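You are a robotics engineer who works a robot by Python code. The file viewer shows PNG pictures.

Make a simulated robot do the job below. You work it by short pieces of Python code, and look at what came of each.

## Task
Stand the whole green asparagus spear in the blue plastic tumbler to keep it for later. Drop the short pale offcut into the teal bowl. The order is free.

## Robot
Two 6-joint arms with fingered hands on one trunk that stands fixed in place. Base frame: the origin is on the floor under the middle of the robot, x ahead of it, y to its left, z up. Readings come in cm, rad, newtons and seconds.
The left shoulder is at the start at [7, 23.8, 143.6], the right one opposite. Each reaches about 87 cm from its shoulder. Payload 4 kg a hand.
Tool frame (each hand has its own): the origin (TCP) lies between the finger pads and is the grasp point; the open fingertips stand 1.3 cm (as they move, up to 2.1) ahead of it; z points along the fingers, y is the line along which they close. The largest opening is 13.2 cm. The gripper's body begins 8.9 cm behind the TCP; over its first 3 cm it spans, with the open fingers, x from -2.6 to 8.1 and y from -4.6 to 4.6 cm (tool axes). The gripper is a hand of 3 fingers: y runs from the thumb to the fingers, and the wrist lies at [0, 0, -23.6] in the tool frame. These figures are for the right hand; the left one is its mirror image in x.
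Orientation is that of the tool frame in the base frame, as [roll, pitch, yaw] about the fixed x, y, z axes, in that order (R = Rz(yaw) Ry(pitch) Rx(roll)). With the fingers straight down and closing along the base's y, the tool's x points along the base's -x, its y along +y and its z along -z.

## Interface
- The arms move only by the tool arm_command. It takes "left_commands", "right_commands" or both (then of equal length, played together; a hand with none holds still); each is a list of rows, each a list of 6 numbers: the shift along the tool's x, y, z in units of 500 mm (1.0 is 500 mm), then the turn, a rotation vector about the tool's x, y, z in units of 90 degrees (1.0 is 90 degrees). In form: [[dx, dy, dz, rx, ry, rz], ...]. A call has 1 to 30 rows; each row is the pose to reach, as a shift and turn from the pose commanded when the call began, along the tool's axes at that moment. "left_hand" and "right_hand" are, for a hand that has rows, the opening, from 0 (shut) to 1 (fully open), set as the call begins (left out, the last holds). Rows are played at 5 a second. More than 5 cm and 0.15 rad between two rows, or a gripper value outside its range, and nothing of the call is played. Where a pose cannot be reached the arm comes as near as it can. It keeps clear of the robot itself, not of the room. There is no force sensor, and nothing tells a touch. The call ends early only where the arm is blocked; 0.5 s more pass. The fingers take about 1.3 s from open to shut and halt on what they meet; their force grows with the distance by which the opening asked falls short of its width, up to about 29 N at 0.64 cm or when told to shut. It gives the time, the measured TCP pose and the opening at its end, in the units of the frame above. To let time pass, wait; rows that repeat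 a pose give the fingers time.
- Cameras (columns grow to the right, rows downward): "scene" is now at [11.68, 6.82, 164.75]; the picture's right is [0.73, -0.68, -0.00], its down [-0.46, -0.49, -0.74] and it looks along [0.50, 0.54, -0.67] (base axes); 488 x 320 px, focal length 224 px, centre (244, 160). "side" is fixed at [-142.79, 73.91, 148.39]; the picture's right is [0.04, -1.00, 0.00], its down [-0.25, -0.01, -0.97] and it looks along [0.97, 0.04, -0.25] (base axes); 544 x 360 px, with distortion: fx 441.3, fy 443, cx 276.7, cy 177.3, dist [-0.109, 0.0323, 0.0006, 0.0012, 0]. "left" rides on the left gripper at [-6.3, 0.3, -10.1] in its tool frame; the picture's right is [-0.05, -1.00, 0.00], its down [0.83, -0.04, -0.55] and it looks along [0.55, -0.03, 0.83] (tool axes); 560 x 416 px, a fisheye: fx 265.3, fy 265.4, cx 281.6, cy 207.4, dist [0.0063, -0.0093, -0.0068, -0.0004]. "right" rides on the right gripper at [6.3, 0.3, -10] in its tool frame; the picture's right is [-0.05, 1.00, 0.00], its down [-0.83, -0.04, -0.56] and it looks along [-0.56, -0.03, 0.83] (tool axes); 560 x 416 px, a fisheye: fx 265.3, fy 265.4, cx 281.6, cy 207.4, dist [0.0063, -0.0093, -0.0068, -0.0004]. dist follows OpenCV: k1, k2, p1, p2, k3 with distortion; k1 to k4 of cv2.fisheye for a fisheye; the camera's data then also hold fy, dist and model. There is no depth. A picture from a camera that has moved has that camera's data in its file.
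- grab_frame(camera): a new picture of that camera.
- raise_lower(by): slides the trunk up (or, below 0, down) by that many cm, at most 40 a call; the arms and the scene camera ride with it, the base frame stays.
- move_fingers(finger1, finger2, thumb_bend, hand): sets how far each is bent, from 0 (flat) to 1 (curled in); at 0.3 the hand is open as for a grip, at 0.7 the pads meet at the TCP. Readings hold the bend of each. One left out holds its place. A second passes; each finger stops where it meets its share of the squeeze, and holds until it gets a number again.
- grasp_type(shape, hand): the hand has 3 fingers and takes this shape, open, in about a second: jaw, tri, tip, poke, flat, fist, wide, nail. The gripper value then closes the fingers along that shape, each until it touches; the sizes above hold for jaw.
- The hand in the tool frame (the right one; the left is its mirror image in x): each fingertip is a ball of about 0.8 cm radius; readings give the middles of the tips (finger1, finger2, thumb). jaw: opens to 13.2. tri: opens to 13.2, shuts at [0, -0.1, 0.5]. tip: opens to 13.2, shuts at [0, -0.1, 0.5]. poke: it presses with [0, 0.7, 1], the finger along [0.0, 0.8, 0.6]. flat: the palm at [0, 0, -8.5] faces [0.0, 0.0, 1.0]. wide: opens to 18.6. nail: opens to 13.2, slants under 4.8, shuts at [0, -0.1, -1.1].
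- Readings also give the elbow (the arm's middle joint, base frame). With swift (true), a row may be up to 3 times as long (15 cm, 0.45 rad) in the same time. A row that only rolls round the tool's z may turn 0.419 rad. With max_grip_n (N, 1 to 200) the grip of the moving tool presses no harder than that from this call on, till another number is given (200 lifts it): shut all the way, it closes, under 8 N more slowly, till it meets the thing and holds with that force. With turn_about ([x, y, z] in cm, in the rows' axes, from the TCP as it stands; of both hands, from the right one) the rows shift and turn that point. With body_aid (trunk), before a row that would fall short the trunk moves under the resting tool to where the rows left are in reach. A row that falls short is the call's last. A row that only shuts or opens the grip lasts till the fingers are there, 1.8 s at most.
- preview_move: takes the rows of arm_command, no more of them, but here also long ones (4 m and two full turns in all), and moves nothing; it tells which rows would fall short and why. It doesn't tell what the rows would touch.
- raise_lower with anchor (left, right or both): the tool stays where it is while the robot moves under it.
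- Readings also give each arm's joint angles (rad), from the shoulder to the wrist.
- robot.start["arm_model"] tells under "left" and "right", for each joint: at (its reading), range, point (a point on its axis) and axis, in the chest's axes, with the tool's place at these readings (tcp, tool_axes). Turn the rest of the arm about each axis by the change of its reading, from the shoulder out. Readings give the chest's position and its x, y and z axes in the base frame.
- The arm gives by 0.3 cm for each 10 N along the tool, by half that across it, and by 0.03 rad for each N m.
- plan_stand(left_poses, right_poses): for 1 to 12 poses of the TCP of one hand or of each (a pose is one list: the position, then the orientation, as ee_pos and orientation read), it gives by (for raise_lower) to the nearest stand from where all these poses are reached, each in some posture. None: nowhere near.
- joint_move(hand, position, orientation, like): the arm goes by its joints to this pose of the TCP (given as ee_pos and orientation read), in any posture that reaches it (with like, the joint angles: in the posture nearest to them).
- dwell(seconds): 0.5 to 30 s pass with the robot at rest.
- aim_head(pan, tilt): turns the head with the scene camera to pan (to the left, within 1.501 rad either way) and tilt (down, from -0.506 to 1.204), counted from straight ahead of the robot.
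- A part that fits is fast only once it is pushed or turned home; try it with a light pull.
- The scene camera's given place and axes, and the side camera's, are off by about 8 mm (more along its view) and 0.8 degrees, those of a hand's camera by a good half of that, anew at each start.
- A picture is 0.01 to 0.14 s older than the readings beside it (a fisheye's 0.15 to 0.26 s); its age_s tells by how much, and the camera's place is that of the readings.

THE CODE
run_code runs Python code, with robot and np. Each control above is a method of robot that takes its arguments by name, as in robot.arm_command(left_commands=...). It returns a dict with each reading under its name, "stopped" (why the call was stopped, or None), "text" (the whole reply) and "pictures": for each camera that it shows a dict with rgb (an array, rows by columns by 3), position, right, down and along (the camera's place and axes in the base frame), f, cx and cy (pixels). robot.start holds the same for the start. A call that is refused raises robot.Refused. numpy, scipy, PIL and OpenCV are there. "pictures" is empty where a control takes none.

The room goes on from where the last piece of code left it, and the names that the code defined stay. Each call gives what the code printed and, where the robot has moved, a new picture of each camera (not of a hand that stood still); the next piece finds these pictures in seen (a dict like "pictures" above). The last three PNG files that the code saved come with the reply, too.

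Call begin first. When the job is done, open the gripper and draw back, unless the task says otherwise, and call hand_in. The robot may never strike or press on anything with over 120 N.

Request:
begin()

```text
The code runs in /workdir/runs/start0.
time: 0.0
left_ee_pos: [38.65, 48.85, 141.11]
left_orientation: [3.141, -0.001, -3.141]
left_width: 13.2
left_shape: jaw
left_bend: [0.3, 0.3, 0.3]
left_fingertips: [[-1.19, 7.41, 0.58], [1.18, 7.37, 0.43], [-0.03, -7.49, 0.32]]
left_joint angles: [0.18, 2.128, 0.0, 1.754, -0.993, 1.651, -1.415]
left_elbow: [7.03, 51.06, 160.75]
right_ee_pos: [65.66, -23.63, 115.98]
right_orientation: [-3.141, -0.002, 3.141]
right_width: 13.19
right_shape: jaw
right_bend: [0.3, 0.3, 0.3]
right_fingertips: [[1.21, 7.41, 0.47], [-1.13, 7.42, 0.54], [-0.04, -7.45, 0.41]]
right_joint angles: [1.002, 0.0, 0.0, 1.019, 0.0, -2.018, -1.571]
right_elbow: [35.74, -23.77, 128.74]
trunk travel left (down, up): [-88.2, 5.8]
chest position: [0.43, 0.22, 143.7]
chest axes: [[1.0, 0.0, -0.0027], [0.0, 1.0, -0.001], [0.0027, 0.001, 1.0]]
head pan, tilt: [0.817, 0.738]
at 0 s; pictures: scene, right, left, side
```

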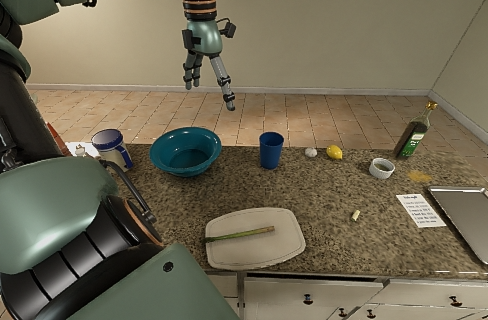

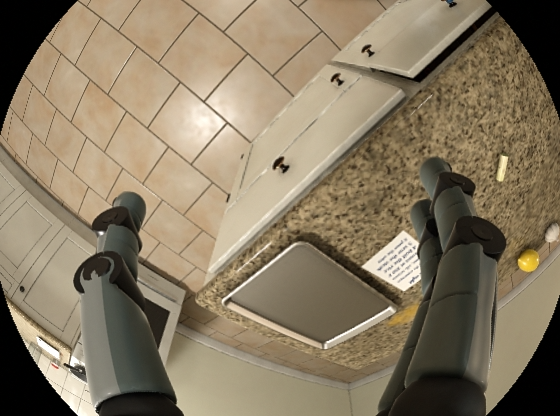

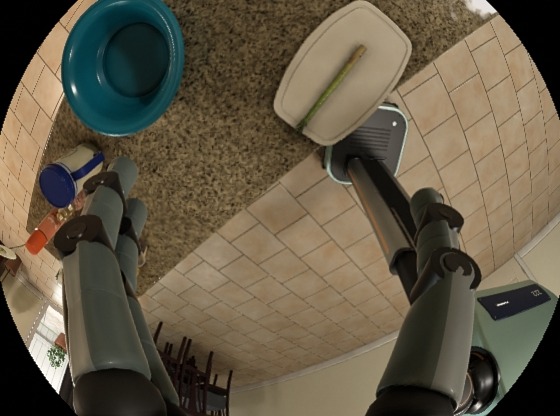

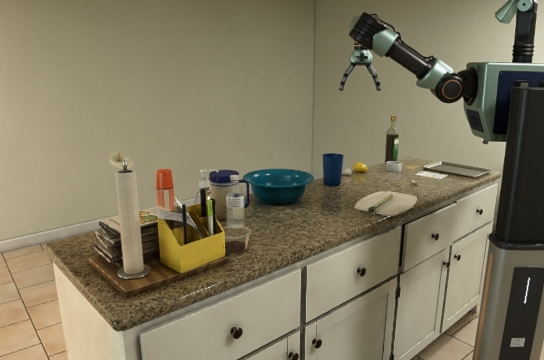

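```python
import numpy as np, cv2
from PIL import Image
s=robot.start
print(s.keys())
for k,v in s['pictures'].items():
    print(k,{kk:(vv if kk!='rgb' else vv.shape) for kk,vv in v.items()})
print(s['arm_model'])
P0=s['pictures']
def save(img,name,scale=2,crop=None):
    im=Image.fromarray(img)
    if crop: im=im.crop(crop)
    im=im.resize((int(im.width*scale),int(im.height*scale)),Image.LANCZOS); im.save(name)
save(P0['scene']['rgb'],'a.png',3)
save(P0['left']['rgb'],'b.png',2.5)
save(P0['side']['rgb'],'c.png',4,(200,100,520,260))
```

```text
dict_keys(['stopped', 'text', 'time', 'left_ee_pos', 'left_orientation', 'left_width', 'left_shape', 'left_bend', 'left_fingertips', 'left_joint angles', 'left_elbow', 'right_ee_pos', 'right_orientation', 'right_width', 'right_shape', 'right_bend', 'right_fingertips', 'right_joint angles', 'right_elbow', 'trunk travel left (down, up)', 'chest position', 'chest axes', 'head pan, tilt', 'pictures', 'arm_model'])
scene {'position': array([ 11.68,   6.82, 164.75]), 'right': array([ 0.7296, -0.6839, -0.0012]), 'down': array([-0.4619, -0.4913, -0.7384]), 'along': array([ 0.5044,  0.5393, -0.6743]), 'f': 223.8, 'cx': 244.0, 'cy': 160.0, 'age_s': 0.106, 'rgb': (320, 488, 3)}
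right {'position': array([ 59.31, -23.41, 126.06]), 'right': array([ 5.270e-02,  9.986e-01, -5.000e-04]), 'down': array([ 0.8309, -0.0435,  0.5548]), 'along': array([ 0.554 , -0.0297, -0.832 ]), 'f': 265.3, 'cx': 281.6, 'cy': 207.4, 'fy': 265.4, 'dist': array([ 0.0063, -0.0093, -0.0068, -0.0004]), 'model': 'fisheye', 'age_s': 0.22, 'rgb': (416, 560, 3)}
left {'position': array([ 44.97,  49.2 , 151.25]), 'right': array([ 5.130e-02, -9.987e-01,  7.000e-04]), 'down': array([-0.8298, -0.0421,  0.5566]), 'along': array([-0.5558, -0.0291, -0.8307]), 'f': 265.3, 'cx': 281.6, 'cy': 207.4, 'fy': 265.4, 'dist': array([ 0.0063, -0.0093, -0.0068, -0.0004]), 'model': 'fisheye', 'age_s': 0.233, 'rgb': (416, 560, 3)}
side {'position': array([-142.79,   73.91,  148.39]), 'right': array([ 0.0443, -0.999 ,  0.    ]), 'down': array([-0.2459, -0.0109, -0.9692]), 'along': array([ 0.9683,  0.043 , -0.2462]), 'f': 441.3, 'cx': 276.7, 'cy': 177.3, 'fy': 443.0, 'dist': array([-0.109 ,  0.0323,  0.0006,  0.0012,  0.    ]), 'model': 'radial', 'age_s': 0.115, 'rgb': (360, 544, 3)}
{'left': {'at': [0.18012, 2.12791, 0.0, 1.75371, -0.99379, 1.65073, -1.41546], 'range': [[-1.15192, 2.96706], [-0.40143, 2.56563], [0.0, 0.0], [0.03491, 2.51327], [-2.86234, 2.86234], [-2.00713, 2.00713], [-3.00197, 3.00197]], 'point': [[6.62, 16.64, 0.08], [6.62, 23.62, 0.09], [5.69, 31.77, 5.09], [6.48, 50.81, 17.32], [16.67, 51.74, 19.8], [37.78, 48.43, 21.6], [37.81, 48.44, 16.1]], 'axis': [[0.0, -1.0, -0.001], [0.9833, -0.0002, 0.1817], [0.0, 0.0, 0.0], [0.1543, 0.5296, -0.8341], [-0.9844, 0.1545, -0.084], [0.1549, 0.9879, 0.0019], [-0.0043, -0.0013, 1.0]], 'slides': [False, False, False, False, False, False, False], 'tcp': [37.89, 48.46, -2.03], 'tool_axes': [[-1.0, 0.0002, -0.0043], [0.0002, 1.0, 0.0013], [0.0043,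 0.0013, -1.0]]}, 'right': {'at': [1.0013, 0.00017, 0.0, 1.01857, 0.00017, -2.01812, -1.57062], 'range': [[-1.15192, 2.96706], [-0.40143, 2.56563], [0.0, 0.0], [0.03491, 2.51327], [-2.86234, 2.86234], [-2.00713, 2.00713], [-3.00197, 3.00197]], 'point': [[6.62, -16.94, 0.04], [6.62, -23.92, 0.04], [14.73, -23.91, -5.13], [35.26, -23.91, -14.65], [45.65, -23.91, -12.93], [64.95, -23.92, -3.57], [64.98, -23.91, -9.07]], 'axis': [[0.0, -1.0, -0.001], [-0.5369, 0.0009, -0.8436], [0.0, 0.0, 0.0], [-0.0001, -1.0, -0.001], [0.8997, -0.0005, 0.4365], [-0.0001, -1.0, -0.0011], [0.0043, 0.0011, -1.0]], 'slides': [False, False, False, False, False, False, False], 'tcp': [65.05, -23.89, -27.21], 'tool_axes': [[-1.0, 0.0002, -0.0043], [0.0002, 1.0, 0.0011], [0.0043, 0.0011, -1.0]]}}
at 0 s; pictures: a.png, b.png, c.png
```

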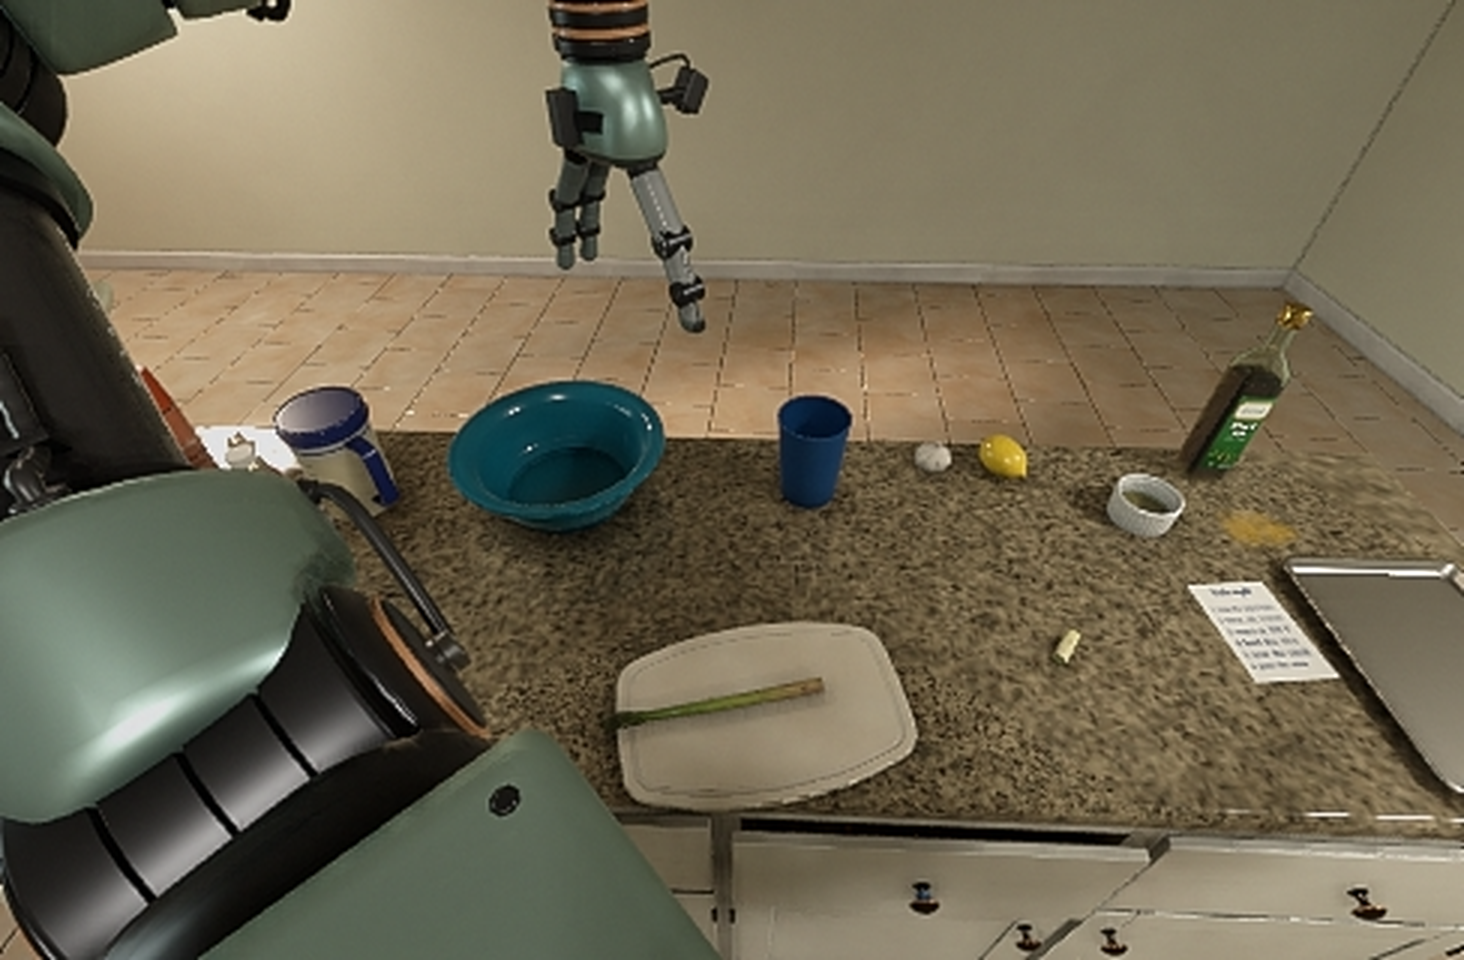

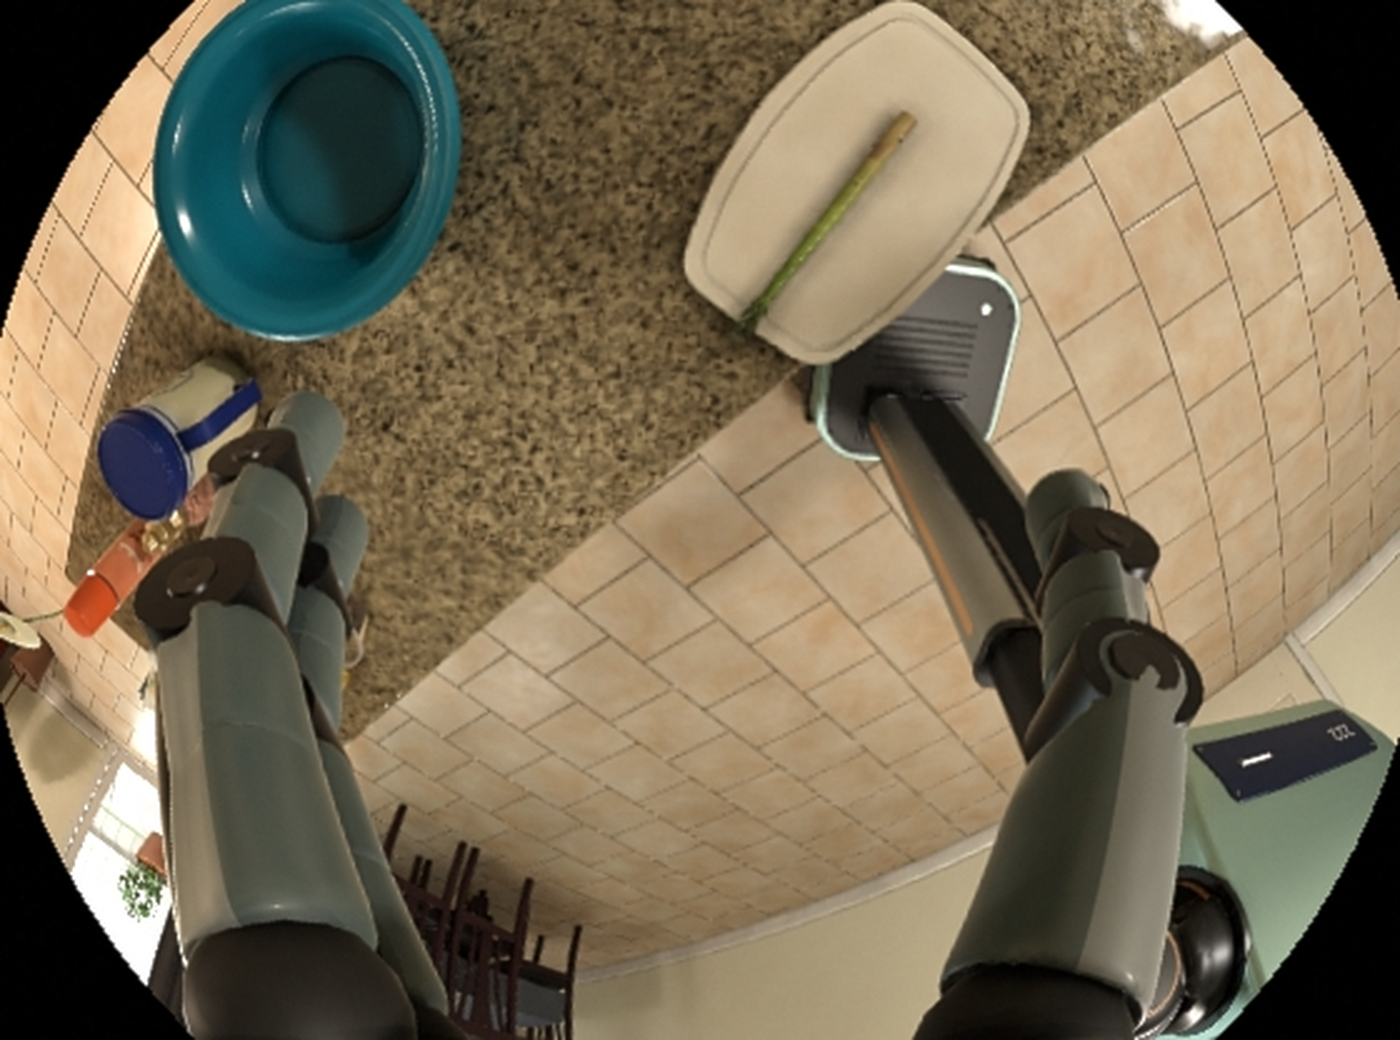

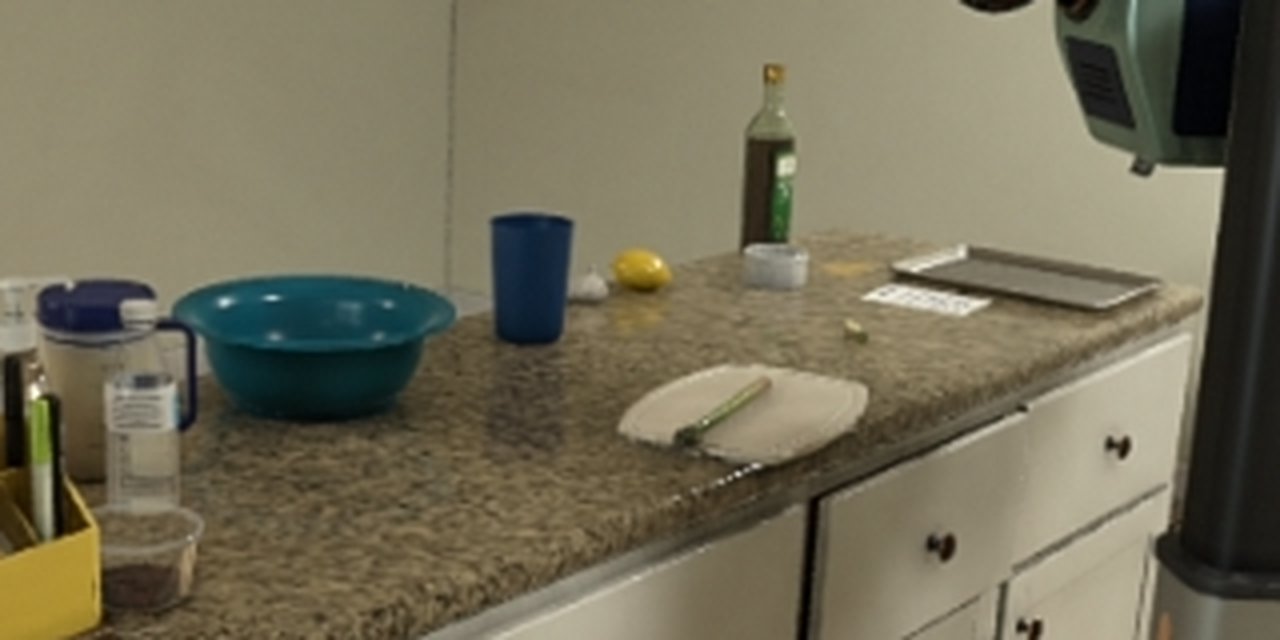

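```python
from scipy.spatial.transform import Rotation as Rot
np.set_printoptions(precision=2,suppress=True)
def ray(p,u,v):
    fx=p['f'];fy=p.get('fy',fx)
    K=np.array([[fx,0,p['cx']],[0,fy,p['cy']],[0,0,1.]])
    pt=np.array([[[u,v]]],float)
    m=p.get('model')
    if m=='fisheye':
        xd=(u-p['cx'])/fx; yd=(v-p['cy'])/fy; td=np.hypot(xd,yd); k=p['dist']
        t=td
        for _ in range(30):
            t=td/(1+k[0]*t**2+k[1]*t**4+k[2]*t**6+k[3]*t**8)
        d=np.array([np.sin(t)*xd/max(td,1e-9),np.sin(t)*yd/max(td,1e-9),np.cos(t)])
    elif m=='radial':
        x,y=cv2.undistortPoints(pt,K,np.array(p['dist']))[0,0]; d=np.array([x,y,1])
    else:
        d=np.array([(u-p['cx'])/fx,(v-p['cy'])/fy,1])
    w=d[0]*p['right']+d[1]*p['down']+d[2]*p['along']
    return np.array(p['position'],float),w/np.linalg.norm(w)
def proj(p,X):
    X=np.array(X,float)-p['position']; c=np.array([X@p['right'],X@p['down'],X@p['along']])
    fx=p['f'];fy=p.get('fy',fx);m=p.get('model')
    if m=='fisheye':
        r=np.hypot(c[0],c[1]);t=np.arctan2(r,c[2]);k=p['dist']
        td=t*(1+k[0]*t**2+k[1]*t**4+k[2]*t**6+k[3]*t**8)
        return np.array([p['cx']+fx*td*c[0]/r,p['cy']+fy*td*c[1]/r])
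    x,y=c[0]/c[2],c[1]/c[2]
    if m=='radial':
        k1,k2,p1,p2,k3=p['dist'];r2=x*x+y*y;q=1+k1*r2+k2*r2*r2+k3*r2**3
        x,y=x*q+2*p1*x*y+p2*(r2+2*x*x),y*q+p1*(r2+2*y*y)+2*p2*x*y
    return np.array([p['cx']+fx*x,p['cy']+fy*y])
def tri(*obs):
    A=np.zeros((3,3));b=np.zeros(3);rs=[]
    for p,u,v in obs:
        o,d=ray(p,u,v);M=np.eye(3)-np.outer(d,d);A+=M;b+=M@o;rs.append((o,M))
    X=np.linalg.solve(A,b)
    return X,np.array([np.linalg.norm(M@(X-o)) for o,M in rs])
def onz(p,u,v,z):
    o,d=ray(p,u,v);return o+d*(z-o[2])/d[2]
sc,le,ri,si=P0['scene'],P0['left'],P0['right'],P0['side']
print('butt',tri((sc,823/3,685/3),(le,908/2.5,116/2.5),(si,200+770/4,100+380/4)))
print('tip',tri((sc,612/3,721/3),(le,742/2.5,330/2.5),(si,200+677/4,100+441/4)))
print('offcut',tri((sc,1067/3,646/3),(ri,502,168),(si,200+853/4,100+329/4)))
print('lemon',tri((sc,1003/3,456/3),(ri,528,261),(si,200+640/4,100+270/4)))
print('tumbler top',tri((sc,815/3,417/3),(si,200+532/4,100+218/4)))
print('tumbler bot',tri((sc,808/3,492/3),(si,200+530/4,100+337/4)))
print('bowl top',tri((sc,557/3,450/3),(si,200+314/4,100+311/4),(le,307/2.5,160/2.5)))
save(P0['right']['rgb'],'a.png',2.5)
```

```text
butt (array([48.34, 30.89, 92.19]), array([0.6 , 0.92, 0.58]))
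tip (array([27.1 , 44.36, 92.22]), array([0.66, 0.65, 0.34]))
offcut (array([75.02, 14.05, 92.24]), array([0.84, 1.06, 1.  ]))
lemon (array([99.78, 37.89, 94.28]), array([0.71, 1.3 , 1.34]))
tumbler top (array([ 73.94,  55.59, 105.47]), array([0.23, 0.23]))
tumbler bot (array([74.09, 55.49, 90.22]), array([0.39, 0.39]))
bowl top (array([ 44.83,  81.29, 100.5 ]), array([0.53, 0.16, 0.46]))
at 0 s; pictures: a.png
```

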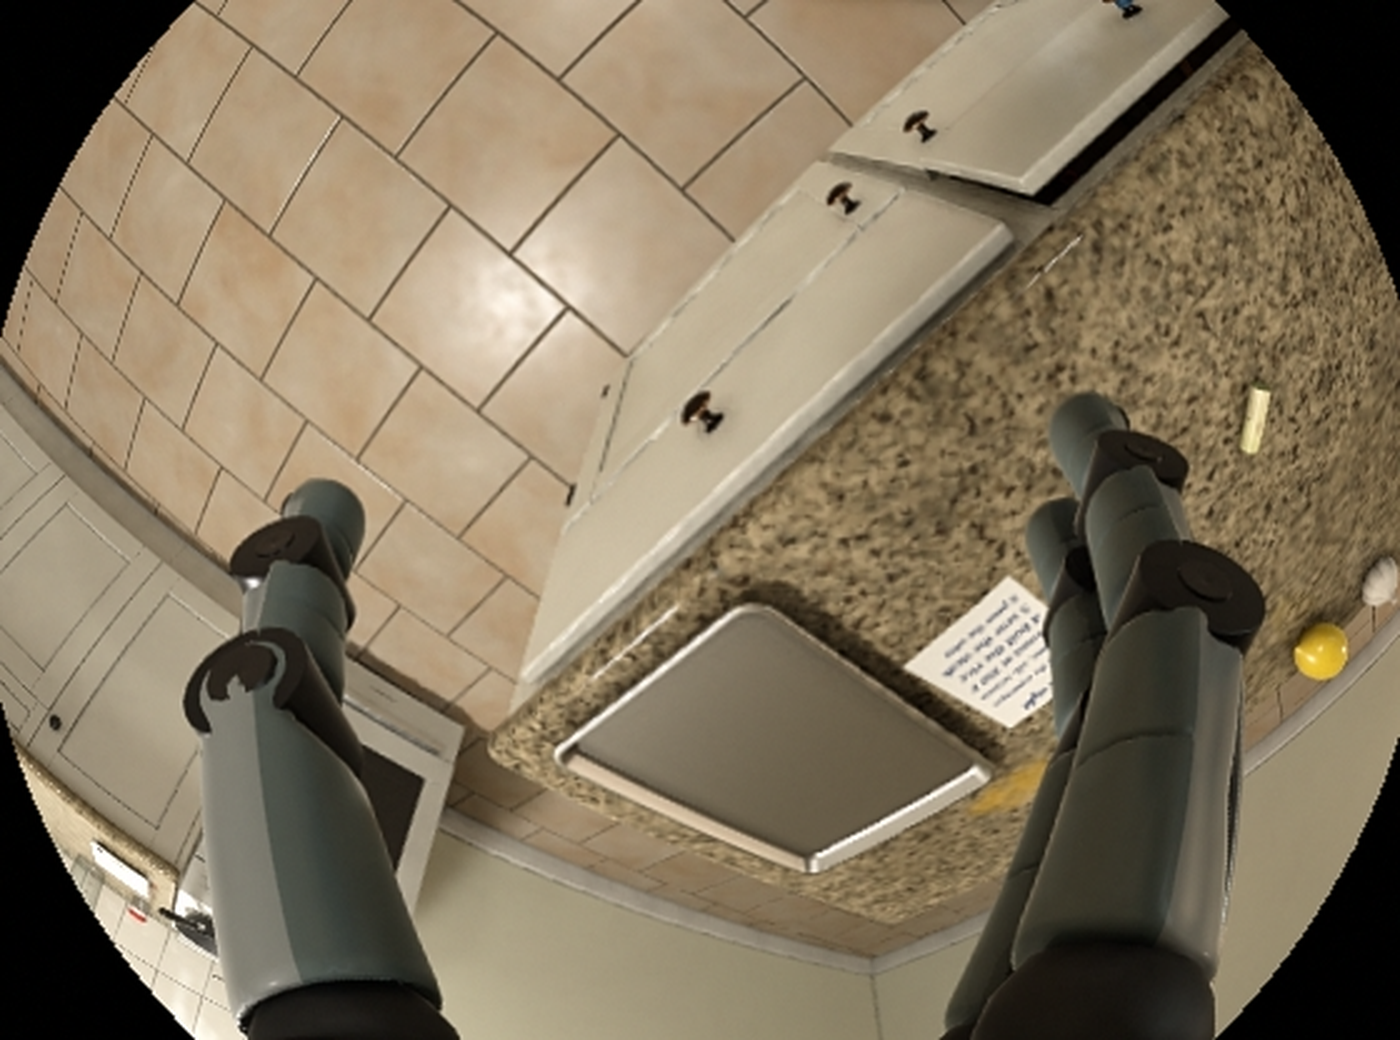

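```python
from scipy.optimize import least_squares
from scipy.spatial.transform import Slerp
AM=s['arm_model']
state={'r':s}
def FK(q,hand='left',dz=0,allpts=False):
    m=AM[hand];R=np.eye(3);t=np.zeros(3);pts=[]
    for i in range(7):
        p=np.array(m['point'][i]);a=np.array(m['axis'][i])
        pts.append(R@p+t)
        if np.linalg.norm(a)<0.5: continue
        Ri=Rot.from_rotvec(a/np.linalg.norm(a)*(q[i]-m['at'][i])).as_matrix()
        t=t+R@(p-Ri@p);R=R@Ri
    C=np.array(s['chest axes']).T;c=np.array(s['chest position'])+[0,0,dz]
    pos=C@(R@np.array(m['tcp'])+t)+c;RR=C@R@np.array(m['tool_axes']).T
    if allpts: return pos,RR,[C@p+c for p in pts]
    return pos,RR
idx=[0,1,3,4,5,6]
def IK(pos,R,q0,hand='left',dz=0):
    rg=np.array(AM[hand]['range'])[idx]
    def full(x):
        q=np.zeros(7);q[idx]=x;return q
    def f(x):
        p,RR=FK(full(x),hand,dz);return np.r_[p-pos,20*Rot.from_matrix(R.T@RR).as_rotvec()]
    r=least_squares(f,np.clip(np.array(q0)[idx],rg[:,0]+1e-3,rg[:,1]-1e-3),bounds=(rg[:,0],rg[:,1]))
    return full(r.x),np.linalg.norm(r.fun)
def IKall(pos,R,hand='left',dz=0,n=25):
    rg=np.array(AM[hand]['range']);out=[];rs=np.random.RandomState(0)
    for i in range(n):
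        q,e=IK(pos,R,rs.uniform(rg[:,0],rg[:,1]),hand,dz)
        if e<0.1 and not any(np.abs(q-o).max()<0.05 for o in out): out.append(q)
    return out
def RT(xdir_deg,pitch_deg=0):
    # tool down with +x toward xdir; pitch>0 swings tool z toward -x (outward), +x goes down
    a=np.radians(xdir_deg);x=np.array([np.cos(a),np.sin(a),0]);z=np.array([0,0,-1.]);y=np.cross(z,x)
    return np.c_[x,y,z]@Rot.from_rotvec([0,-np.radians(pitch_deg),0]).as_matrix()
def eul(R): return Rot.from_matrix(R).as_euler('xyz')
print(FK(s['left_joint angles']))
print(RT(205,90))
for dz in (0,-10,-20):
  print('dz',dz)
  for name,p,R in [('spear',[38,37.5,92.5],RT(-32)),('spear up',[38,37.5,110],RT(-32)),('tumb hi',[74,55.5,124],RT(205,90)),('tumb lo',[74,55.5,109],RT(205,90)),('offcut30',[75,14,92],RT(180,30)),('offcut40',[75,14,92],RT(180,40)),('bowl',[44,80,98],RT(237,30))]:
    print(name,[ (q,FK(q,dz=dz,allpts=True)[2][3]) for q in IKall(np.array(p),R,dz=dz,n=10)])
for uv in [(1245/2.5,38/2.5),(1000/2.5,222/2.5),(700/2.5,460/2.5),(360/2.5,735/2.5)]: print(onz(le,*uv,91))
for uv in [(1250/2.5,40/2.5),(800/2.5,440/2.5),(500/2.5,725/2.5)]: print(onz(ri,*uv,90))
print(onz(ri,1262/2.5,390/2.5,92),onz(ri,1249/2.5,452/2.5,92))
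```

```text
(array([ 38.3 ,  48.65, 141.51]), array([[-1.,  0.,  0.],
       [ 0.,  1., -0.],
       [-0., -0., -1.]]))
[[-0.   -0.42  0.91]
 [-0.    0.91  0.42]
 [-1.    0.   -0.  ]]
dz 0
spear [(array([-0.13,  0.53,  0.  ,  1.82, -2.62,  1.66,  1.14]), array([  6.41,  40.01, 115.92])), (array([-0.13,  0.53,  0.  ,  1.82,  0.53, -1.66, -2.  ]), array([  6.43,  40.01, 115.92]))]
spear up [(array([ 0.  ,  0.93,  0.  ,  2.16, -2.13,  1.91,  1.5 ]), array([ 10.11,  49.48, 124.53])), (array([-0.64,  2.22,  0.  ,  2.16,  1.68, -0.7 , -1.38]), array([ 20.89,  49.47, 157.45])), (array([ 0.  ,  0.93,  0.  ,  2.16,  1.01, -1.91, -1.64]), array([ 10.13,  49.46, 124.51]))]
tumb hi [(array([ 0.44,  0.53,  0.  ,  1.31, -0.5 , -0.37,  2.52]), array([ 21.66,  39.91, 119.99])), (array([ 0.44,  0.53,  0.  ,  1.3 ,  2.64,  0.37, -0.62]), array([ 21.66,  39.91, 119.99]))]
tumb lo [(array([ 0.51,  0.39,  0.  ,  0.76, -2.24, -0.29, -2.1 ]), array([ 24.2 ,  36.04, 119.39])), (array([0.51, 0.39, 0.  , 0.76, 0.9 , 0.29, 1.04]), array([ 24.19,  36.05, 119.39]))]
offcut30 []
offcut40 [(array([ 0.78, -0.16,  0.  ,  0.44, -0.31, -0.55,  1.85]), array([ 31.43,  18.74, 123.36]))]
bowl [(array([ 0.24,  0.97,  0.  ,  0.8 , -2.42,  0.88, -1.1 ]), array([ 14.33,  50.22, 126.8 ])), (array([ 0.24,  0.97,  0.  ,  0.8 ,  0.72, -0.88,  2.04]), array([ 14.35,  50.22, 126.81]))]
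dz -10
spear [(array([-0.09,  0.74,  0.  ,  2.05, -2.37,  1.83,  1.34]), array([  7.97,  45.53, 109.98])), (array([-0.09,  0.74,  0.  ,  2.05,  0.77, -1.83, -1.8 ]), array([  7.98,  45.52, 109.97]))]
spear up [(array([-0.25,  2.07,  0.  ,  2.21, -1.31,  1.08,  1.65]), array([ 13.69,  51.98, 147.89])), (array([-0.25,  2.07,  0.  ,  2.21,  1.83, -1.08, -1.49]), array([ 13.71,  51.96, 147.92]))]
tumb hi [(array([ 0.54,  0.6 ,  0.  ,  1.46, -0.16, -0.57,  2.21]), array([ 23.25,  41.89, 112.59]))]
tumb lo [(array([ 0.43,  0.48,  0.  ,  1.18, -0.84, -0.27,  2.84]), array([ 21.65,  38.67, 109.19])), (array([ 0.43,  0.48,  0.  ,  1.18,  2.3 ,  0.27, -0.3 ]), array([ 21.65,  38.67, 109.19]))]
offcut30 [(array([ 0.8 , -0.18,  0.  ,  0.81, -0.19, -1.1 ,  1.71]), array([ 31.82,  18.21, 113.98]))]
offcut40 [(array([ 0.65, -0.19,  0.  ,  1.  , -0.23, -0.96,  1.7 ]), array([ 28.35,  17.72, 110.4 ]))]
bowl [(array([ 0.06,  1.22,  0.  ,  1.09, -2.22,  1.02, -0.93]), array([ 10.67,  53.92, 122.86])), (array([-0.99,  1.92,  0.  ,  1.09,  1.9 , -0.41,  2.36]), array([ 17.94,  53.92, 137.36])), (array([ 0.06,  1.22,  0.  ,  1.09,  0.92, -1.03,  2.22]), array([ 10.69,  53.91, 122.85]))]
dz -20
spear [(array([ 0.05,  0.98,  0.  ,  2.18, -2.04,  1.94,  1.55]), array([ 10.89,  50.51, 106.14])), (array([-0.53,  2.16,  0.  ,  2.18,  1.71, -0.81, -1.41]), array([ 18.65,  50.5 , 137.58])), (array([ 0.05,  0.98,  0.  ,  2.18,  1.1 , -1.94, -1.59]), array([ 10.91,  50.49, 106.11]))]
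spear up [(array([-0.01,  2.21,  0.  ,  2.16, -1.02,  1.23,  1.51]), array([ 10.19,  49.59, 142.81])), (array([-0.01,  2.21,  0.  ,  2.16,  2.12, -1.23, -1.64]), array([ 10.2 ,  49.58, 142.83]))]
tumb hi [(array([ 0.72,  0.63,  0.  ,  1.51,  0.01, -0.76,  2.02]), array([ 26.49,  42.62, 106.27]))]
tumb lo [(array([ 0.48,  0.57,  0.  ,  1.4 , -0.3 , -0.47,  2.34]), array([ 22.22,  41.01, 101.14])), (array([ 0.48,  0.57,  0.  ,  1.4 ,  2.85,  0.47, -0.81]), array([ 22.22,  41.01, 101.14]))]
offcut30 [(array([ 0.85, -0.2 ,  0.  ,  1.04, -0.19, -1.38,  1.67]), array([ 32.57,  17.59, 105.15]))]
offcut40 [(array([ 0.7 , -0.22,  0.  ,  1.23, -0.23, -1.24,  1.65]), array([ 29.42,  16.89, 101.66]))]
bowl []
[69.43 -7.59 91.  ]
[39.57 21.01 91.  ]
[11.91 47.88 91.  ]
[-41.76 102.29  91.  ]
[48.17 12.39 90.  ]
[ 77.86 -18.52  90.  ]
[104.59 -44.14  90.  ]
[73.06 15.79 92.  ] [78.15 16.42 92.  ]
at 0 s; pictures: none, as the robot has not moved
```

```python
def upd(r):
    state['r']=r
    return r
def pose(hand='left'):
    r=state['r'];return np.array(r[hand+'_ee_pos'],float),Rot.from_euler('xyz',r[hand+'_orientation']).as_matrix()
def dzt(): return state['r']['chest position'][2]-s['chest position'][2]
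def show(r=None):
    r=r or state['r']
    print('t',r['time'],'stopped',r['stopped'],'pos',r['left_ee_pos'],'ori',r['left_orientation'],'w',r['left_width'],'q',r['left_joint angles'],'elbow',r['left_elbow'],'chest',r['chest position'],'tips',r['left_fingertips'])
def rows_for(path,hand='left',step=3.0,astep=0.12):
    p0,R0=pose(hand);rows=[];pp,RR=p0,R0
    for p,R in path:
        p=np.array(p,float);rv=Rot.from_matrix(RR.T@R).as_rotvec()
        n=int(max(1,np.ceil(np.linalg.norm(p-pp)/step),np.ceil(np.linalg.norm(rv)/astep)))
        for i in range(1,n+1):
            pi=pp+(p-pp)*i/n;Ri=RR@Rot.from_rotvec(rv*i/n).as_matrix()
            rows.append(list(R0.T@(pi-p0)/50)+list(Rot.from_matrix(R0.T@Ri).as_rotvec()/(np.pi/2)))
        pp,RR=p,R
    return [[float(x) for x in r] for r in rows]
def go(path,step=3.0,astep=0.12,hand='left',**kw):
    rows=rows_for(path,hand,step,astep)
    assert len(rows)<=30,len(rows)
    r=upd(robot.arm_command(**{hand+'_commands':rows},**kw));show();return r
def prev(path,step=3.0,astep=0.12,hand='left'):
    rows=rows_for(path,hand,step,astep)
    print(len(rows),robot.preview_move(**{hand+'_commands':rows})['text'])
p=np.array([62,32,124.]);R=RT(195,45)
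qs=IKall(p,R);print(qs)
q,e=IK(p,R,[0.5,0.3,0,1.4,0,-1,1.8]);print(q,e)
r=upd(robot.joint_move(hand='left',position=list(p),orientation=list(eul(R)),like=list(q)));print(r['text'])
```

```text
[array([ 0.49,  0.18,  0.  ,  2.01, -0.01, -1.74,  1.81])]
[ 0.49  0.18  0.    2.01 -0.01 -1.74  1.81] 2.1518520191709147e-12
Traceback (most recent call last):
  File "code4", line 31, in <module>
    r=upd(robot.joint_move(hand='left',position=list(p),orientation=list(eul(R)),like=list(q)));print(r['text'])
          ~~~~~~~~~~~~~~~~^^^^^^^^^^^^^^^^^^^^^^^^^^^^^^^^^^^^^^^^^^^^^^^^^^^^^^^^^^^^^^^^^^^^
Refused: it found no way there; nothing moved
at 4 s; pictures: scene, side
```

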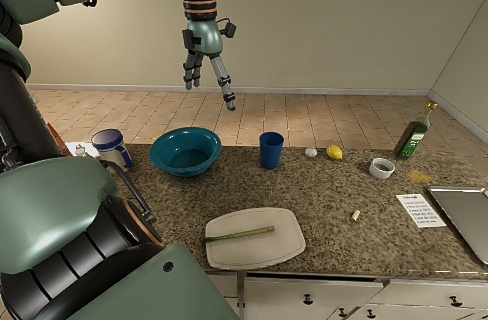

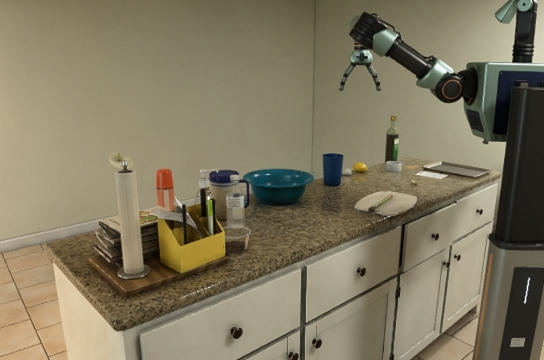

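```python
qa=np.array(s['left_joint angles']);qb=q.copy()
for t in np.linspace(0,1,11):
    qq=qa+(qb-qa)*t;pp,RR,pts=FK(qq,allpts=True);print(round(t,1),qq,pp,RR[:,2],pts[3],pts[5])
```

```text
0.0 [ 0.18  2.13  0.    1.75 -0.99  1.65 -1.42] [ 38.3   48.65 141.51] [ 0. -0. -1.] [  6.96  51.05 160.95] [ 38.27  48.66 165.14]
0.1 [ 0.21  1.93  0.    1.78 -0.89  1.31 -1.09] [ 46.15  42.5  139.87] [ 0.32 -0.34 -0.89] [  7.59  53.81 155.48] [ 38.64  50.43 160.82]
0.2 [ 0.24  1.74  0.    1.81 -0.8   0.97 -0.77] [ 52.74  37.27 142.79] [ 0.57 -0.58 -0.58] [  8.67  55.44 149.66] [ 39.3   51.08 156.46]
0.3 [ 0.27  1.54  0.    1.83 -0.7   0.63 -0.45] [ 57.59  35.16 148.24] [ 0.74 -0.66 -0.17] [ 10.16  55.88 143.72] [ 40.21  50.66 152.29]
0.4 [ 0.3   1.35  0.    1.86 -0.6   0.3  -0.13] [ 60.82  36.85 153.39] [ 0.83 -0.52  0.21] [ 12.01  55.11 137.92] [ 41.29  49.23 148.51]
0.5 [ 0.34  1.15  0.    1.88 -0.5  -0.04  0.2 ] [ 62.93  41.29 155.63] [ 0.87 -0.24  0.44] [ 14.14  53.15 132.49] [ 42.44  46.91 145.28]
0.6 [ 0.37  0.96  0.    1.91 -0.4  -0.38  0.52] [ 64.46  46.18 153.55] [0.88 0.1  0.46] [ 16.43  50.09 127.65] [ 43.57  43.86 142.75]
0.7 [ 0.4   0.77  0.    1.93 -0.3  -0.72  0.84] [ 65.61  48.88 147.39] [0.89 0.37 0.27] [ 18.76  46.04 123.59] [ 44.57  40.22 141.01]
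0.8 [ 0.43  0.57  0.    1.96 -0.21 -1.06  1.16] [ 66.07  47.47 138.83] [ 0.88  0.48 -0.05] [ 20.98  41.15 120.46] [ 45.34  36.19 140.09]
0.9 [ 0.46  0.38  0.    1.98 -0.11 -1.4   1.48] [ 65.12  41.46 130.29] [ 0.82  0.4  -0.41] [ 22.96  35.6  118.36] [ 45.8   31.95 140.01]
1.0 [ 0.49  0.18  0.    2.01 -0.01 -1.74  1.81] [ 62.  32. 124.] [ 0.68  0.18 -0.71] [ 24.55  29.62 117.35] [ 45.86  27.68 140.71]
at 4 s; pictures: none, as the robot has not moved
```

```python
def jm(q,hand='left'):
    pp,RR=FK(q,hand,dzt())
    r=upd(robot.joint_move(hand=hand,position=[float(x) for x in pp],orientation=[float(x) for x in eul(RR)],like=[float(x) for x in q]));show();return r
for t in (0.3,0.65,1.0):
    r=jm(qa+(qb-qa)*t)
```

```text
t 9.3 stopped None pos [57.87, 35.21, 148.09] ori [-1.755, -0.348, -2.235] w 13.2 q [0.202, 1.658, 0.0, 1.829, -0.489, 0.578, -0.593] elbow [9.42, 55.76, 146.73] chest [0.42, 0.15, 143.13] tips [[-1.19, 7.41, 0.58], [1.18, 7.37, 0.43], [-0.03, -7.49, 0.32]]
Traceback (most recent call last):
  File "code6", line 6, in <module>
    r=jm(qa+(qb-qa)*t)
  File "code6", line 4, in jm
    r=upd(robot.joint_move(hand=hand,position=[float(x) for x in pp],orientation=[float(x) for x in eul(RR)],like=[float(x) for x in q]));show();return r
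          ~~~~~~~~~~~~~~~~^^^^^^^^^^^^^^^^^^^^^^^^^^^^^^^^^^^^^^^^^^^^^^^^^^^^^^^^^^^^^^^^^^^^^^^^^^^^^^^^^^^^^^^^^^^^^^^^^^^^^^^^^^^^^^
Refused: it found no way there; nothing moved
at 9 s; pictures: scene, left, side
```

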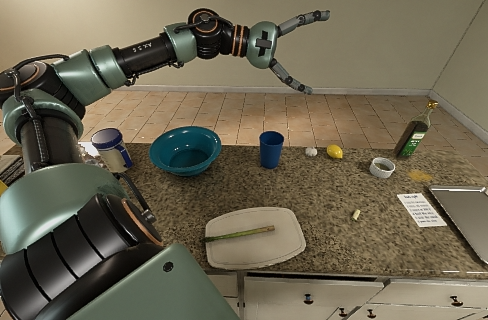

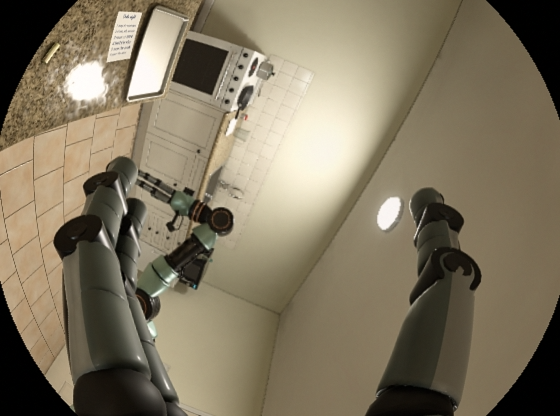

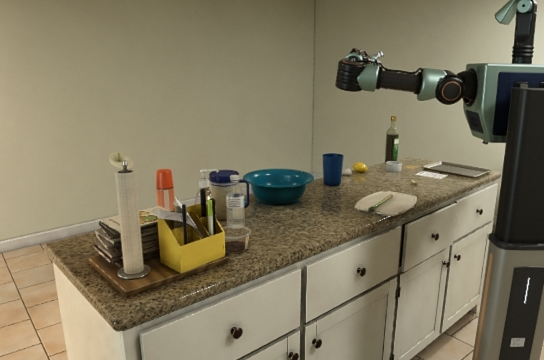

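```python
def jpath(q1,n=12,hand='left'):
    q0=np.array(state['r'][hand+'_joint angles'])
    return [FK(q0+(np.array(q1)-q0)*t,hand,dzt()) for t in np.linspace(0,1,n+1)[1:]]
path=jpath(qb,26)
prev(path,4.5,0.145)
```

```text
Traceback (most recent call last):
  File "code7", line 6, in <module>
    prev(path,4.5,0.145)
    ~~~~^^^^^^^^^^^^^^^^
  File "code4", line 27, in prev
    print(len(rows),robot.preview_move(**{hand+'_commands':rows})['text'])
                    ~~~~~~~~~~~~~~~~~~^^^^^^^^^^^^^^^^^^^^^^^^^^^
Refused: the rows must be a list of 1 to 30 entries
at 9 s; pictures: none, as the robot has not moved
```

```python
path=jpath(qb,40)
prev(path[:26],4.9,0.149)
print(path[25])
```

```text
26 left hand would fall short: row 1, 2, 3, 23, 24, 25, 26 (row 1: the arm can't take that pose from this posture; short by 0.5 cm and 0.052 rad; another posture of the arm reaches the last pose; with body_aid the robot looks for a place from which the rows are in reach)
left fingertips at the last pose, as now bent (base frame): [[65.6, 49.5, 148.0], [64.6, 51.7, 147.5], [67.0, 47.9, 133.3]]
(array([ 65.95,  49.11, 140.41]), array([[-0.42, -0.13,  0.9 ],
       [ 0.88,  0.18,  0.44],
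       [-0.22,  0.97,  0.04]]))
at 9 s; pictures: scene, side
```

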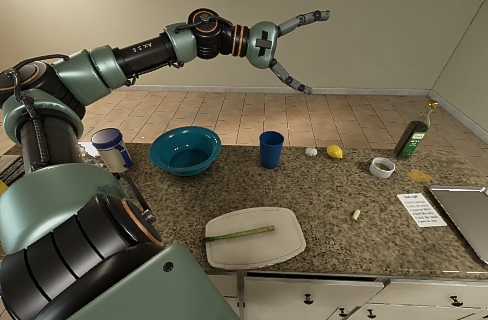

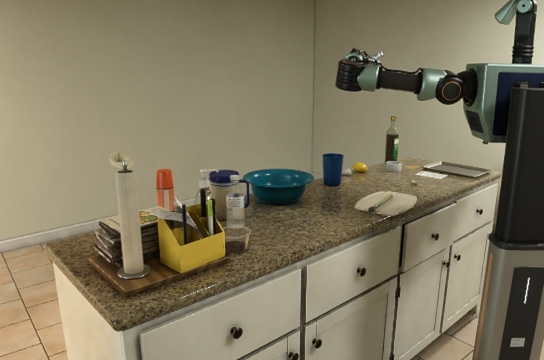

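```python
cands=[qb,np.array([0.5,0.5,0,1.7,-0.1,-0.8,1.2]),np.array([0.4,0.9,0,1.7,-0.3,-0.5,0.3]),np.array([0.35,1.1,0,1.7,-0.4,0.4,-0.3])]
for qq in cands:
    q0=np.array(state['r']['left_joint angles'])
    print(qq,np.array([FK(q0+(qq-q0)*t,'left',dzt())[0] for t in np.linspace(0,1,5)]))
    try:
        jm(qq);break
    except robot.Refused as e: print('ref',e)
```

```text
[ 0.49  0.18  0.    2.01 -0.01 -1.74  1.81] [[ 57.52  35.15 148.3 ]
 [ 62.86  41.55 153.55]
 [ 65.34  48.93 148.15]
 [ 65.82  46.56 134.65]
 [ 62.    32.   123.43]]
t 14.6 stopped None pos [62.02, 32.07, 123.45] ori [3.138, 0.785, -2.883] w 13.2 q [0.478, 0.187, 0.0, 2.026, -0.007, -1.74, 1.808] elbow [24.29, 29.81, 116.82] chest [0.4, 0.05, 143.56] tips [[-1.19, 7.41, 0.58], [1.18, 7.37, 0.43], [-0.03, -7.49, 0.32]]
at 15 s; pictures: scene, left, side
```

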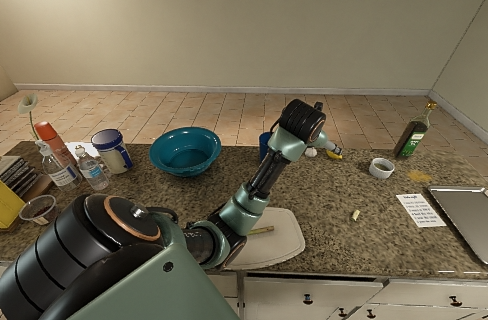

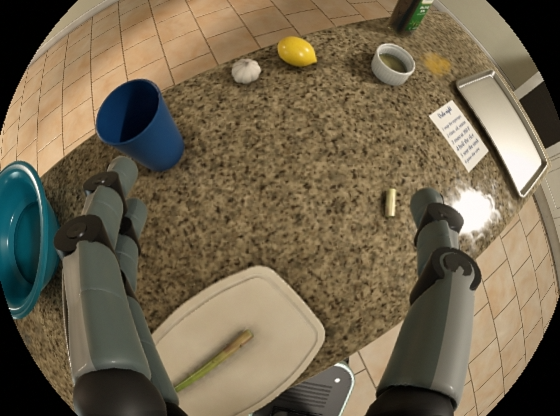

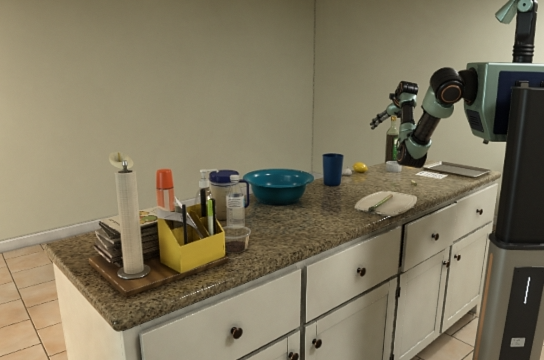

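```python
V={}
V[1]=seen['left']
save(V[1]['rgb'],'a.png',2.5)
r=go([([68,50,122],RT(205,45))])
def snap():
    robot.dwell(seconds=0.5)
    return robot.grab_frame(camera='left')['pictures']['left']
V[2]=snap();save(V[2]['rgb'],'b.png',2.5)
r=go([([56,62,120],RT(215,45))])
V[3]=snap();save(V[3]['rgb'],'c.png',2.5)
```

```text
t 17.0 stopped None pos [67.91, 50.05, 121.87] ori [-3.141, 0.783, -2.706] w 13.2 q [0.613, 0.569, 0.0, 1.559, 0.264, -1.442, 1.925] elbow [25.0, 40.84, 123.05] chest [0.46, 0.09, 143.58] tips [[-1.19, 7.41, 0.58], [1.18, 7.37, 0.43], [-0.03, -7.49, 0.32]]
t 19.1 stopped None pos [56.13, 61.63, 120.02] ori [-3.133, 0.786, -2.524] w 13.2 q [0.065, 1.265, 0.0, 1.742, 0.702, -1.133, 2.449] elbow [10.64, 54.31, 134.1] chest [0.36, 0.1, 143.47] tips [[-1.19, 7.41, 0.58], [1.18, 7.37, 0.43], [-0.03, -7.49, 0.32]]
at 20 s; pictures: scene, left, side, a.png, b.png, c.png
```

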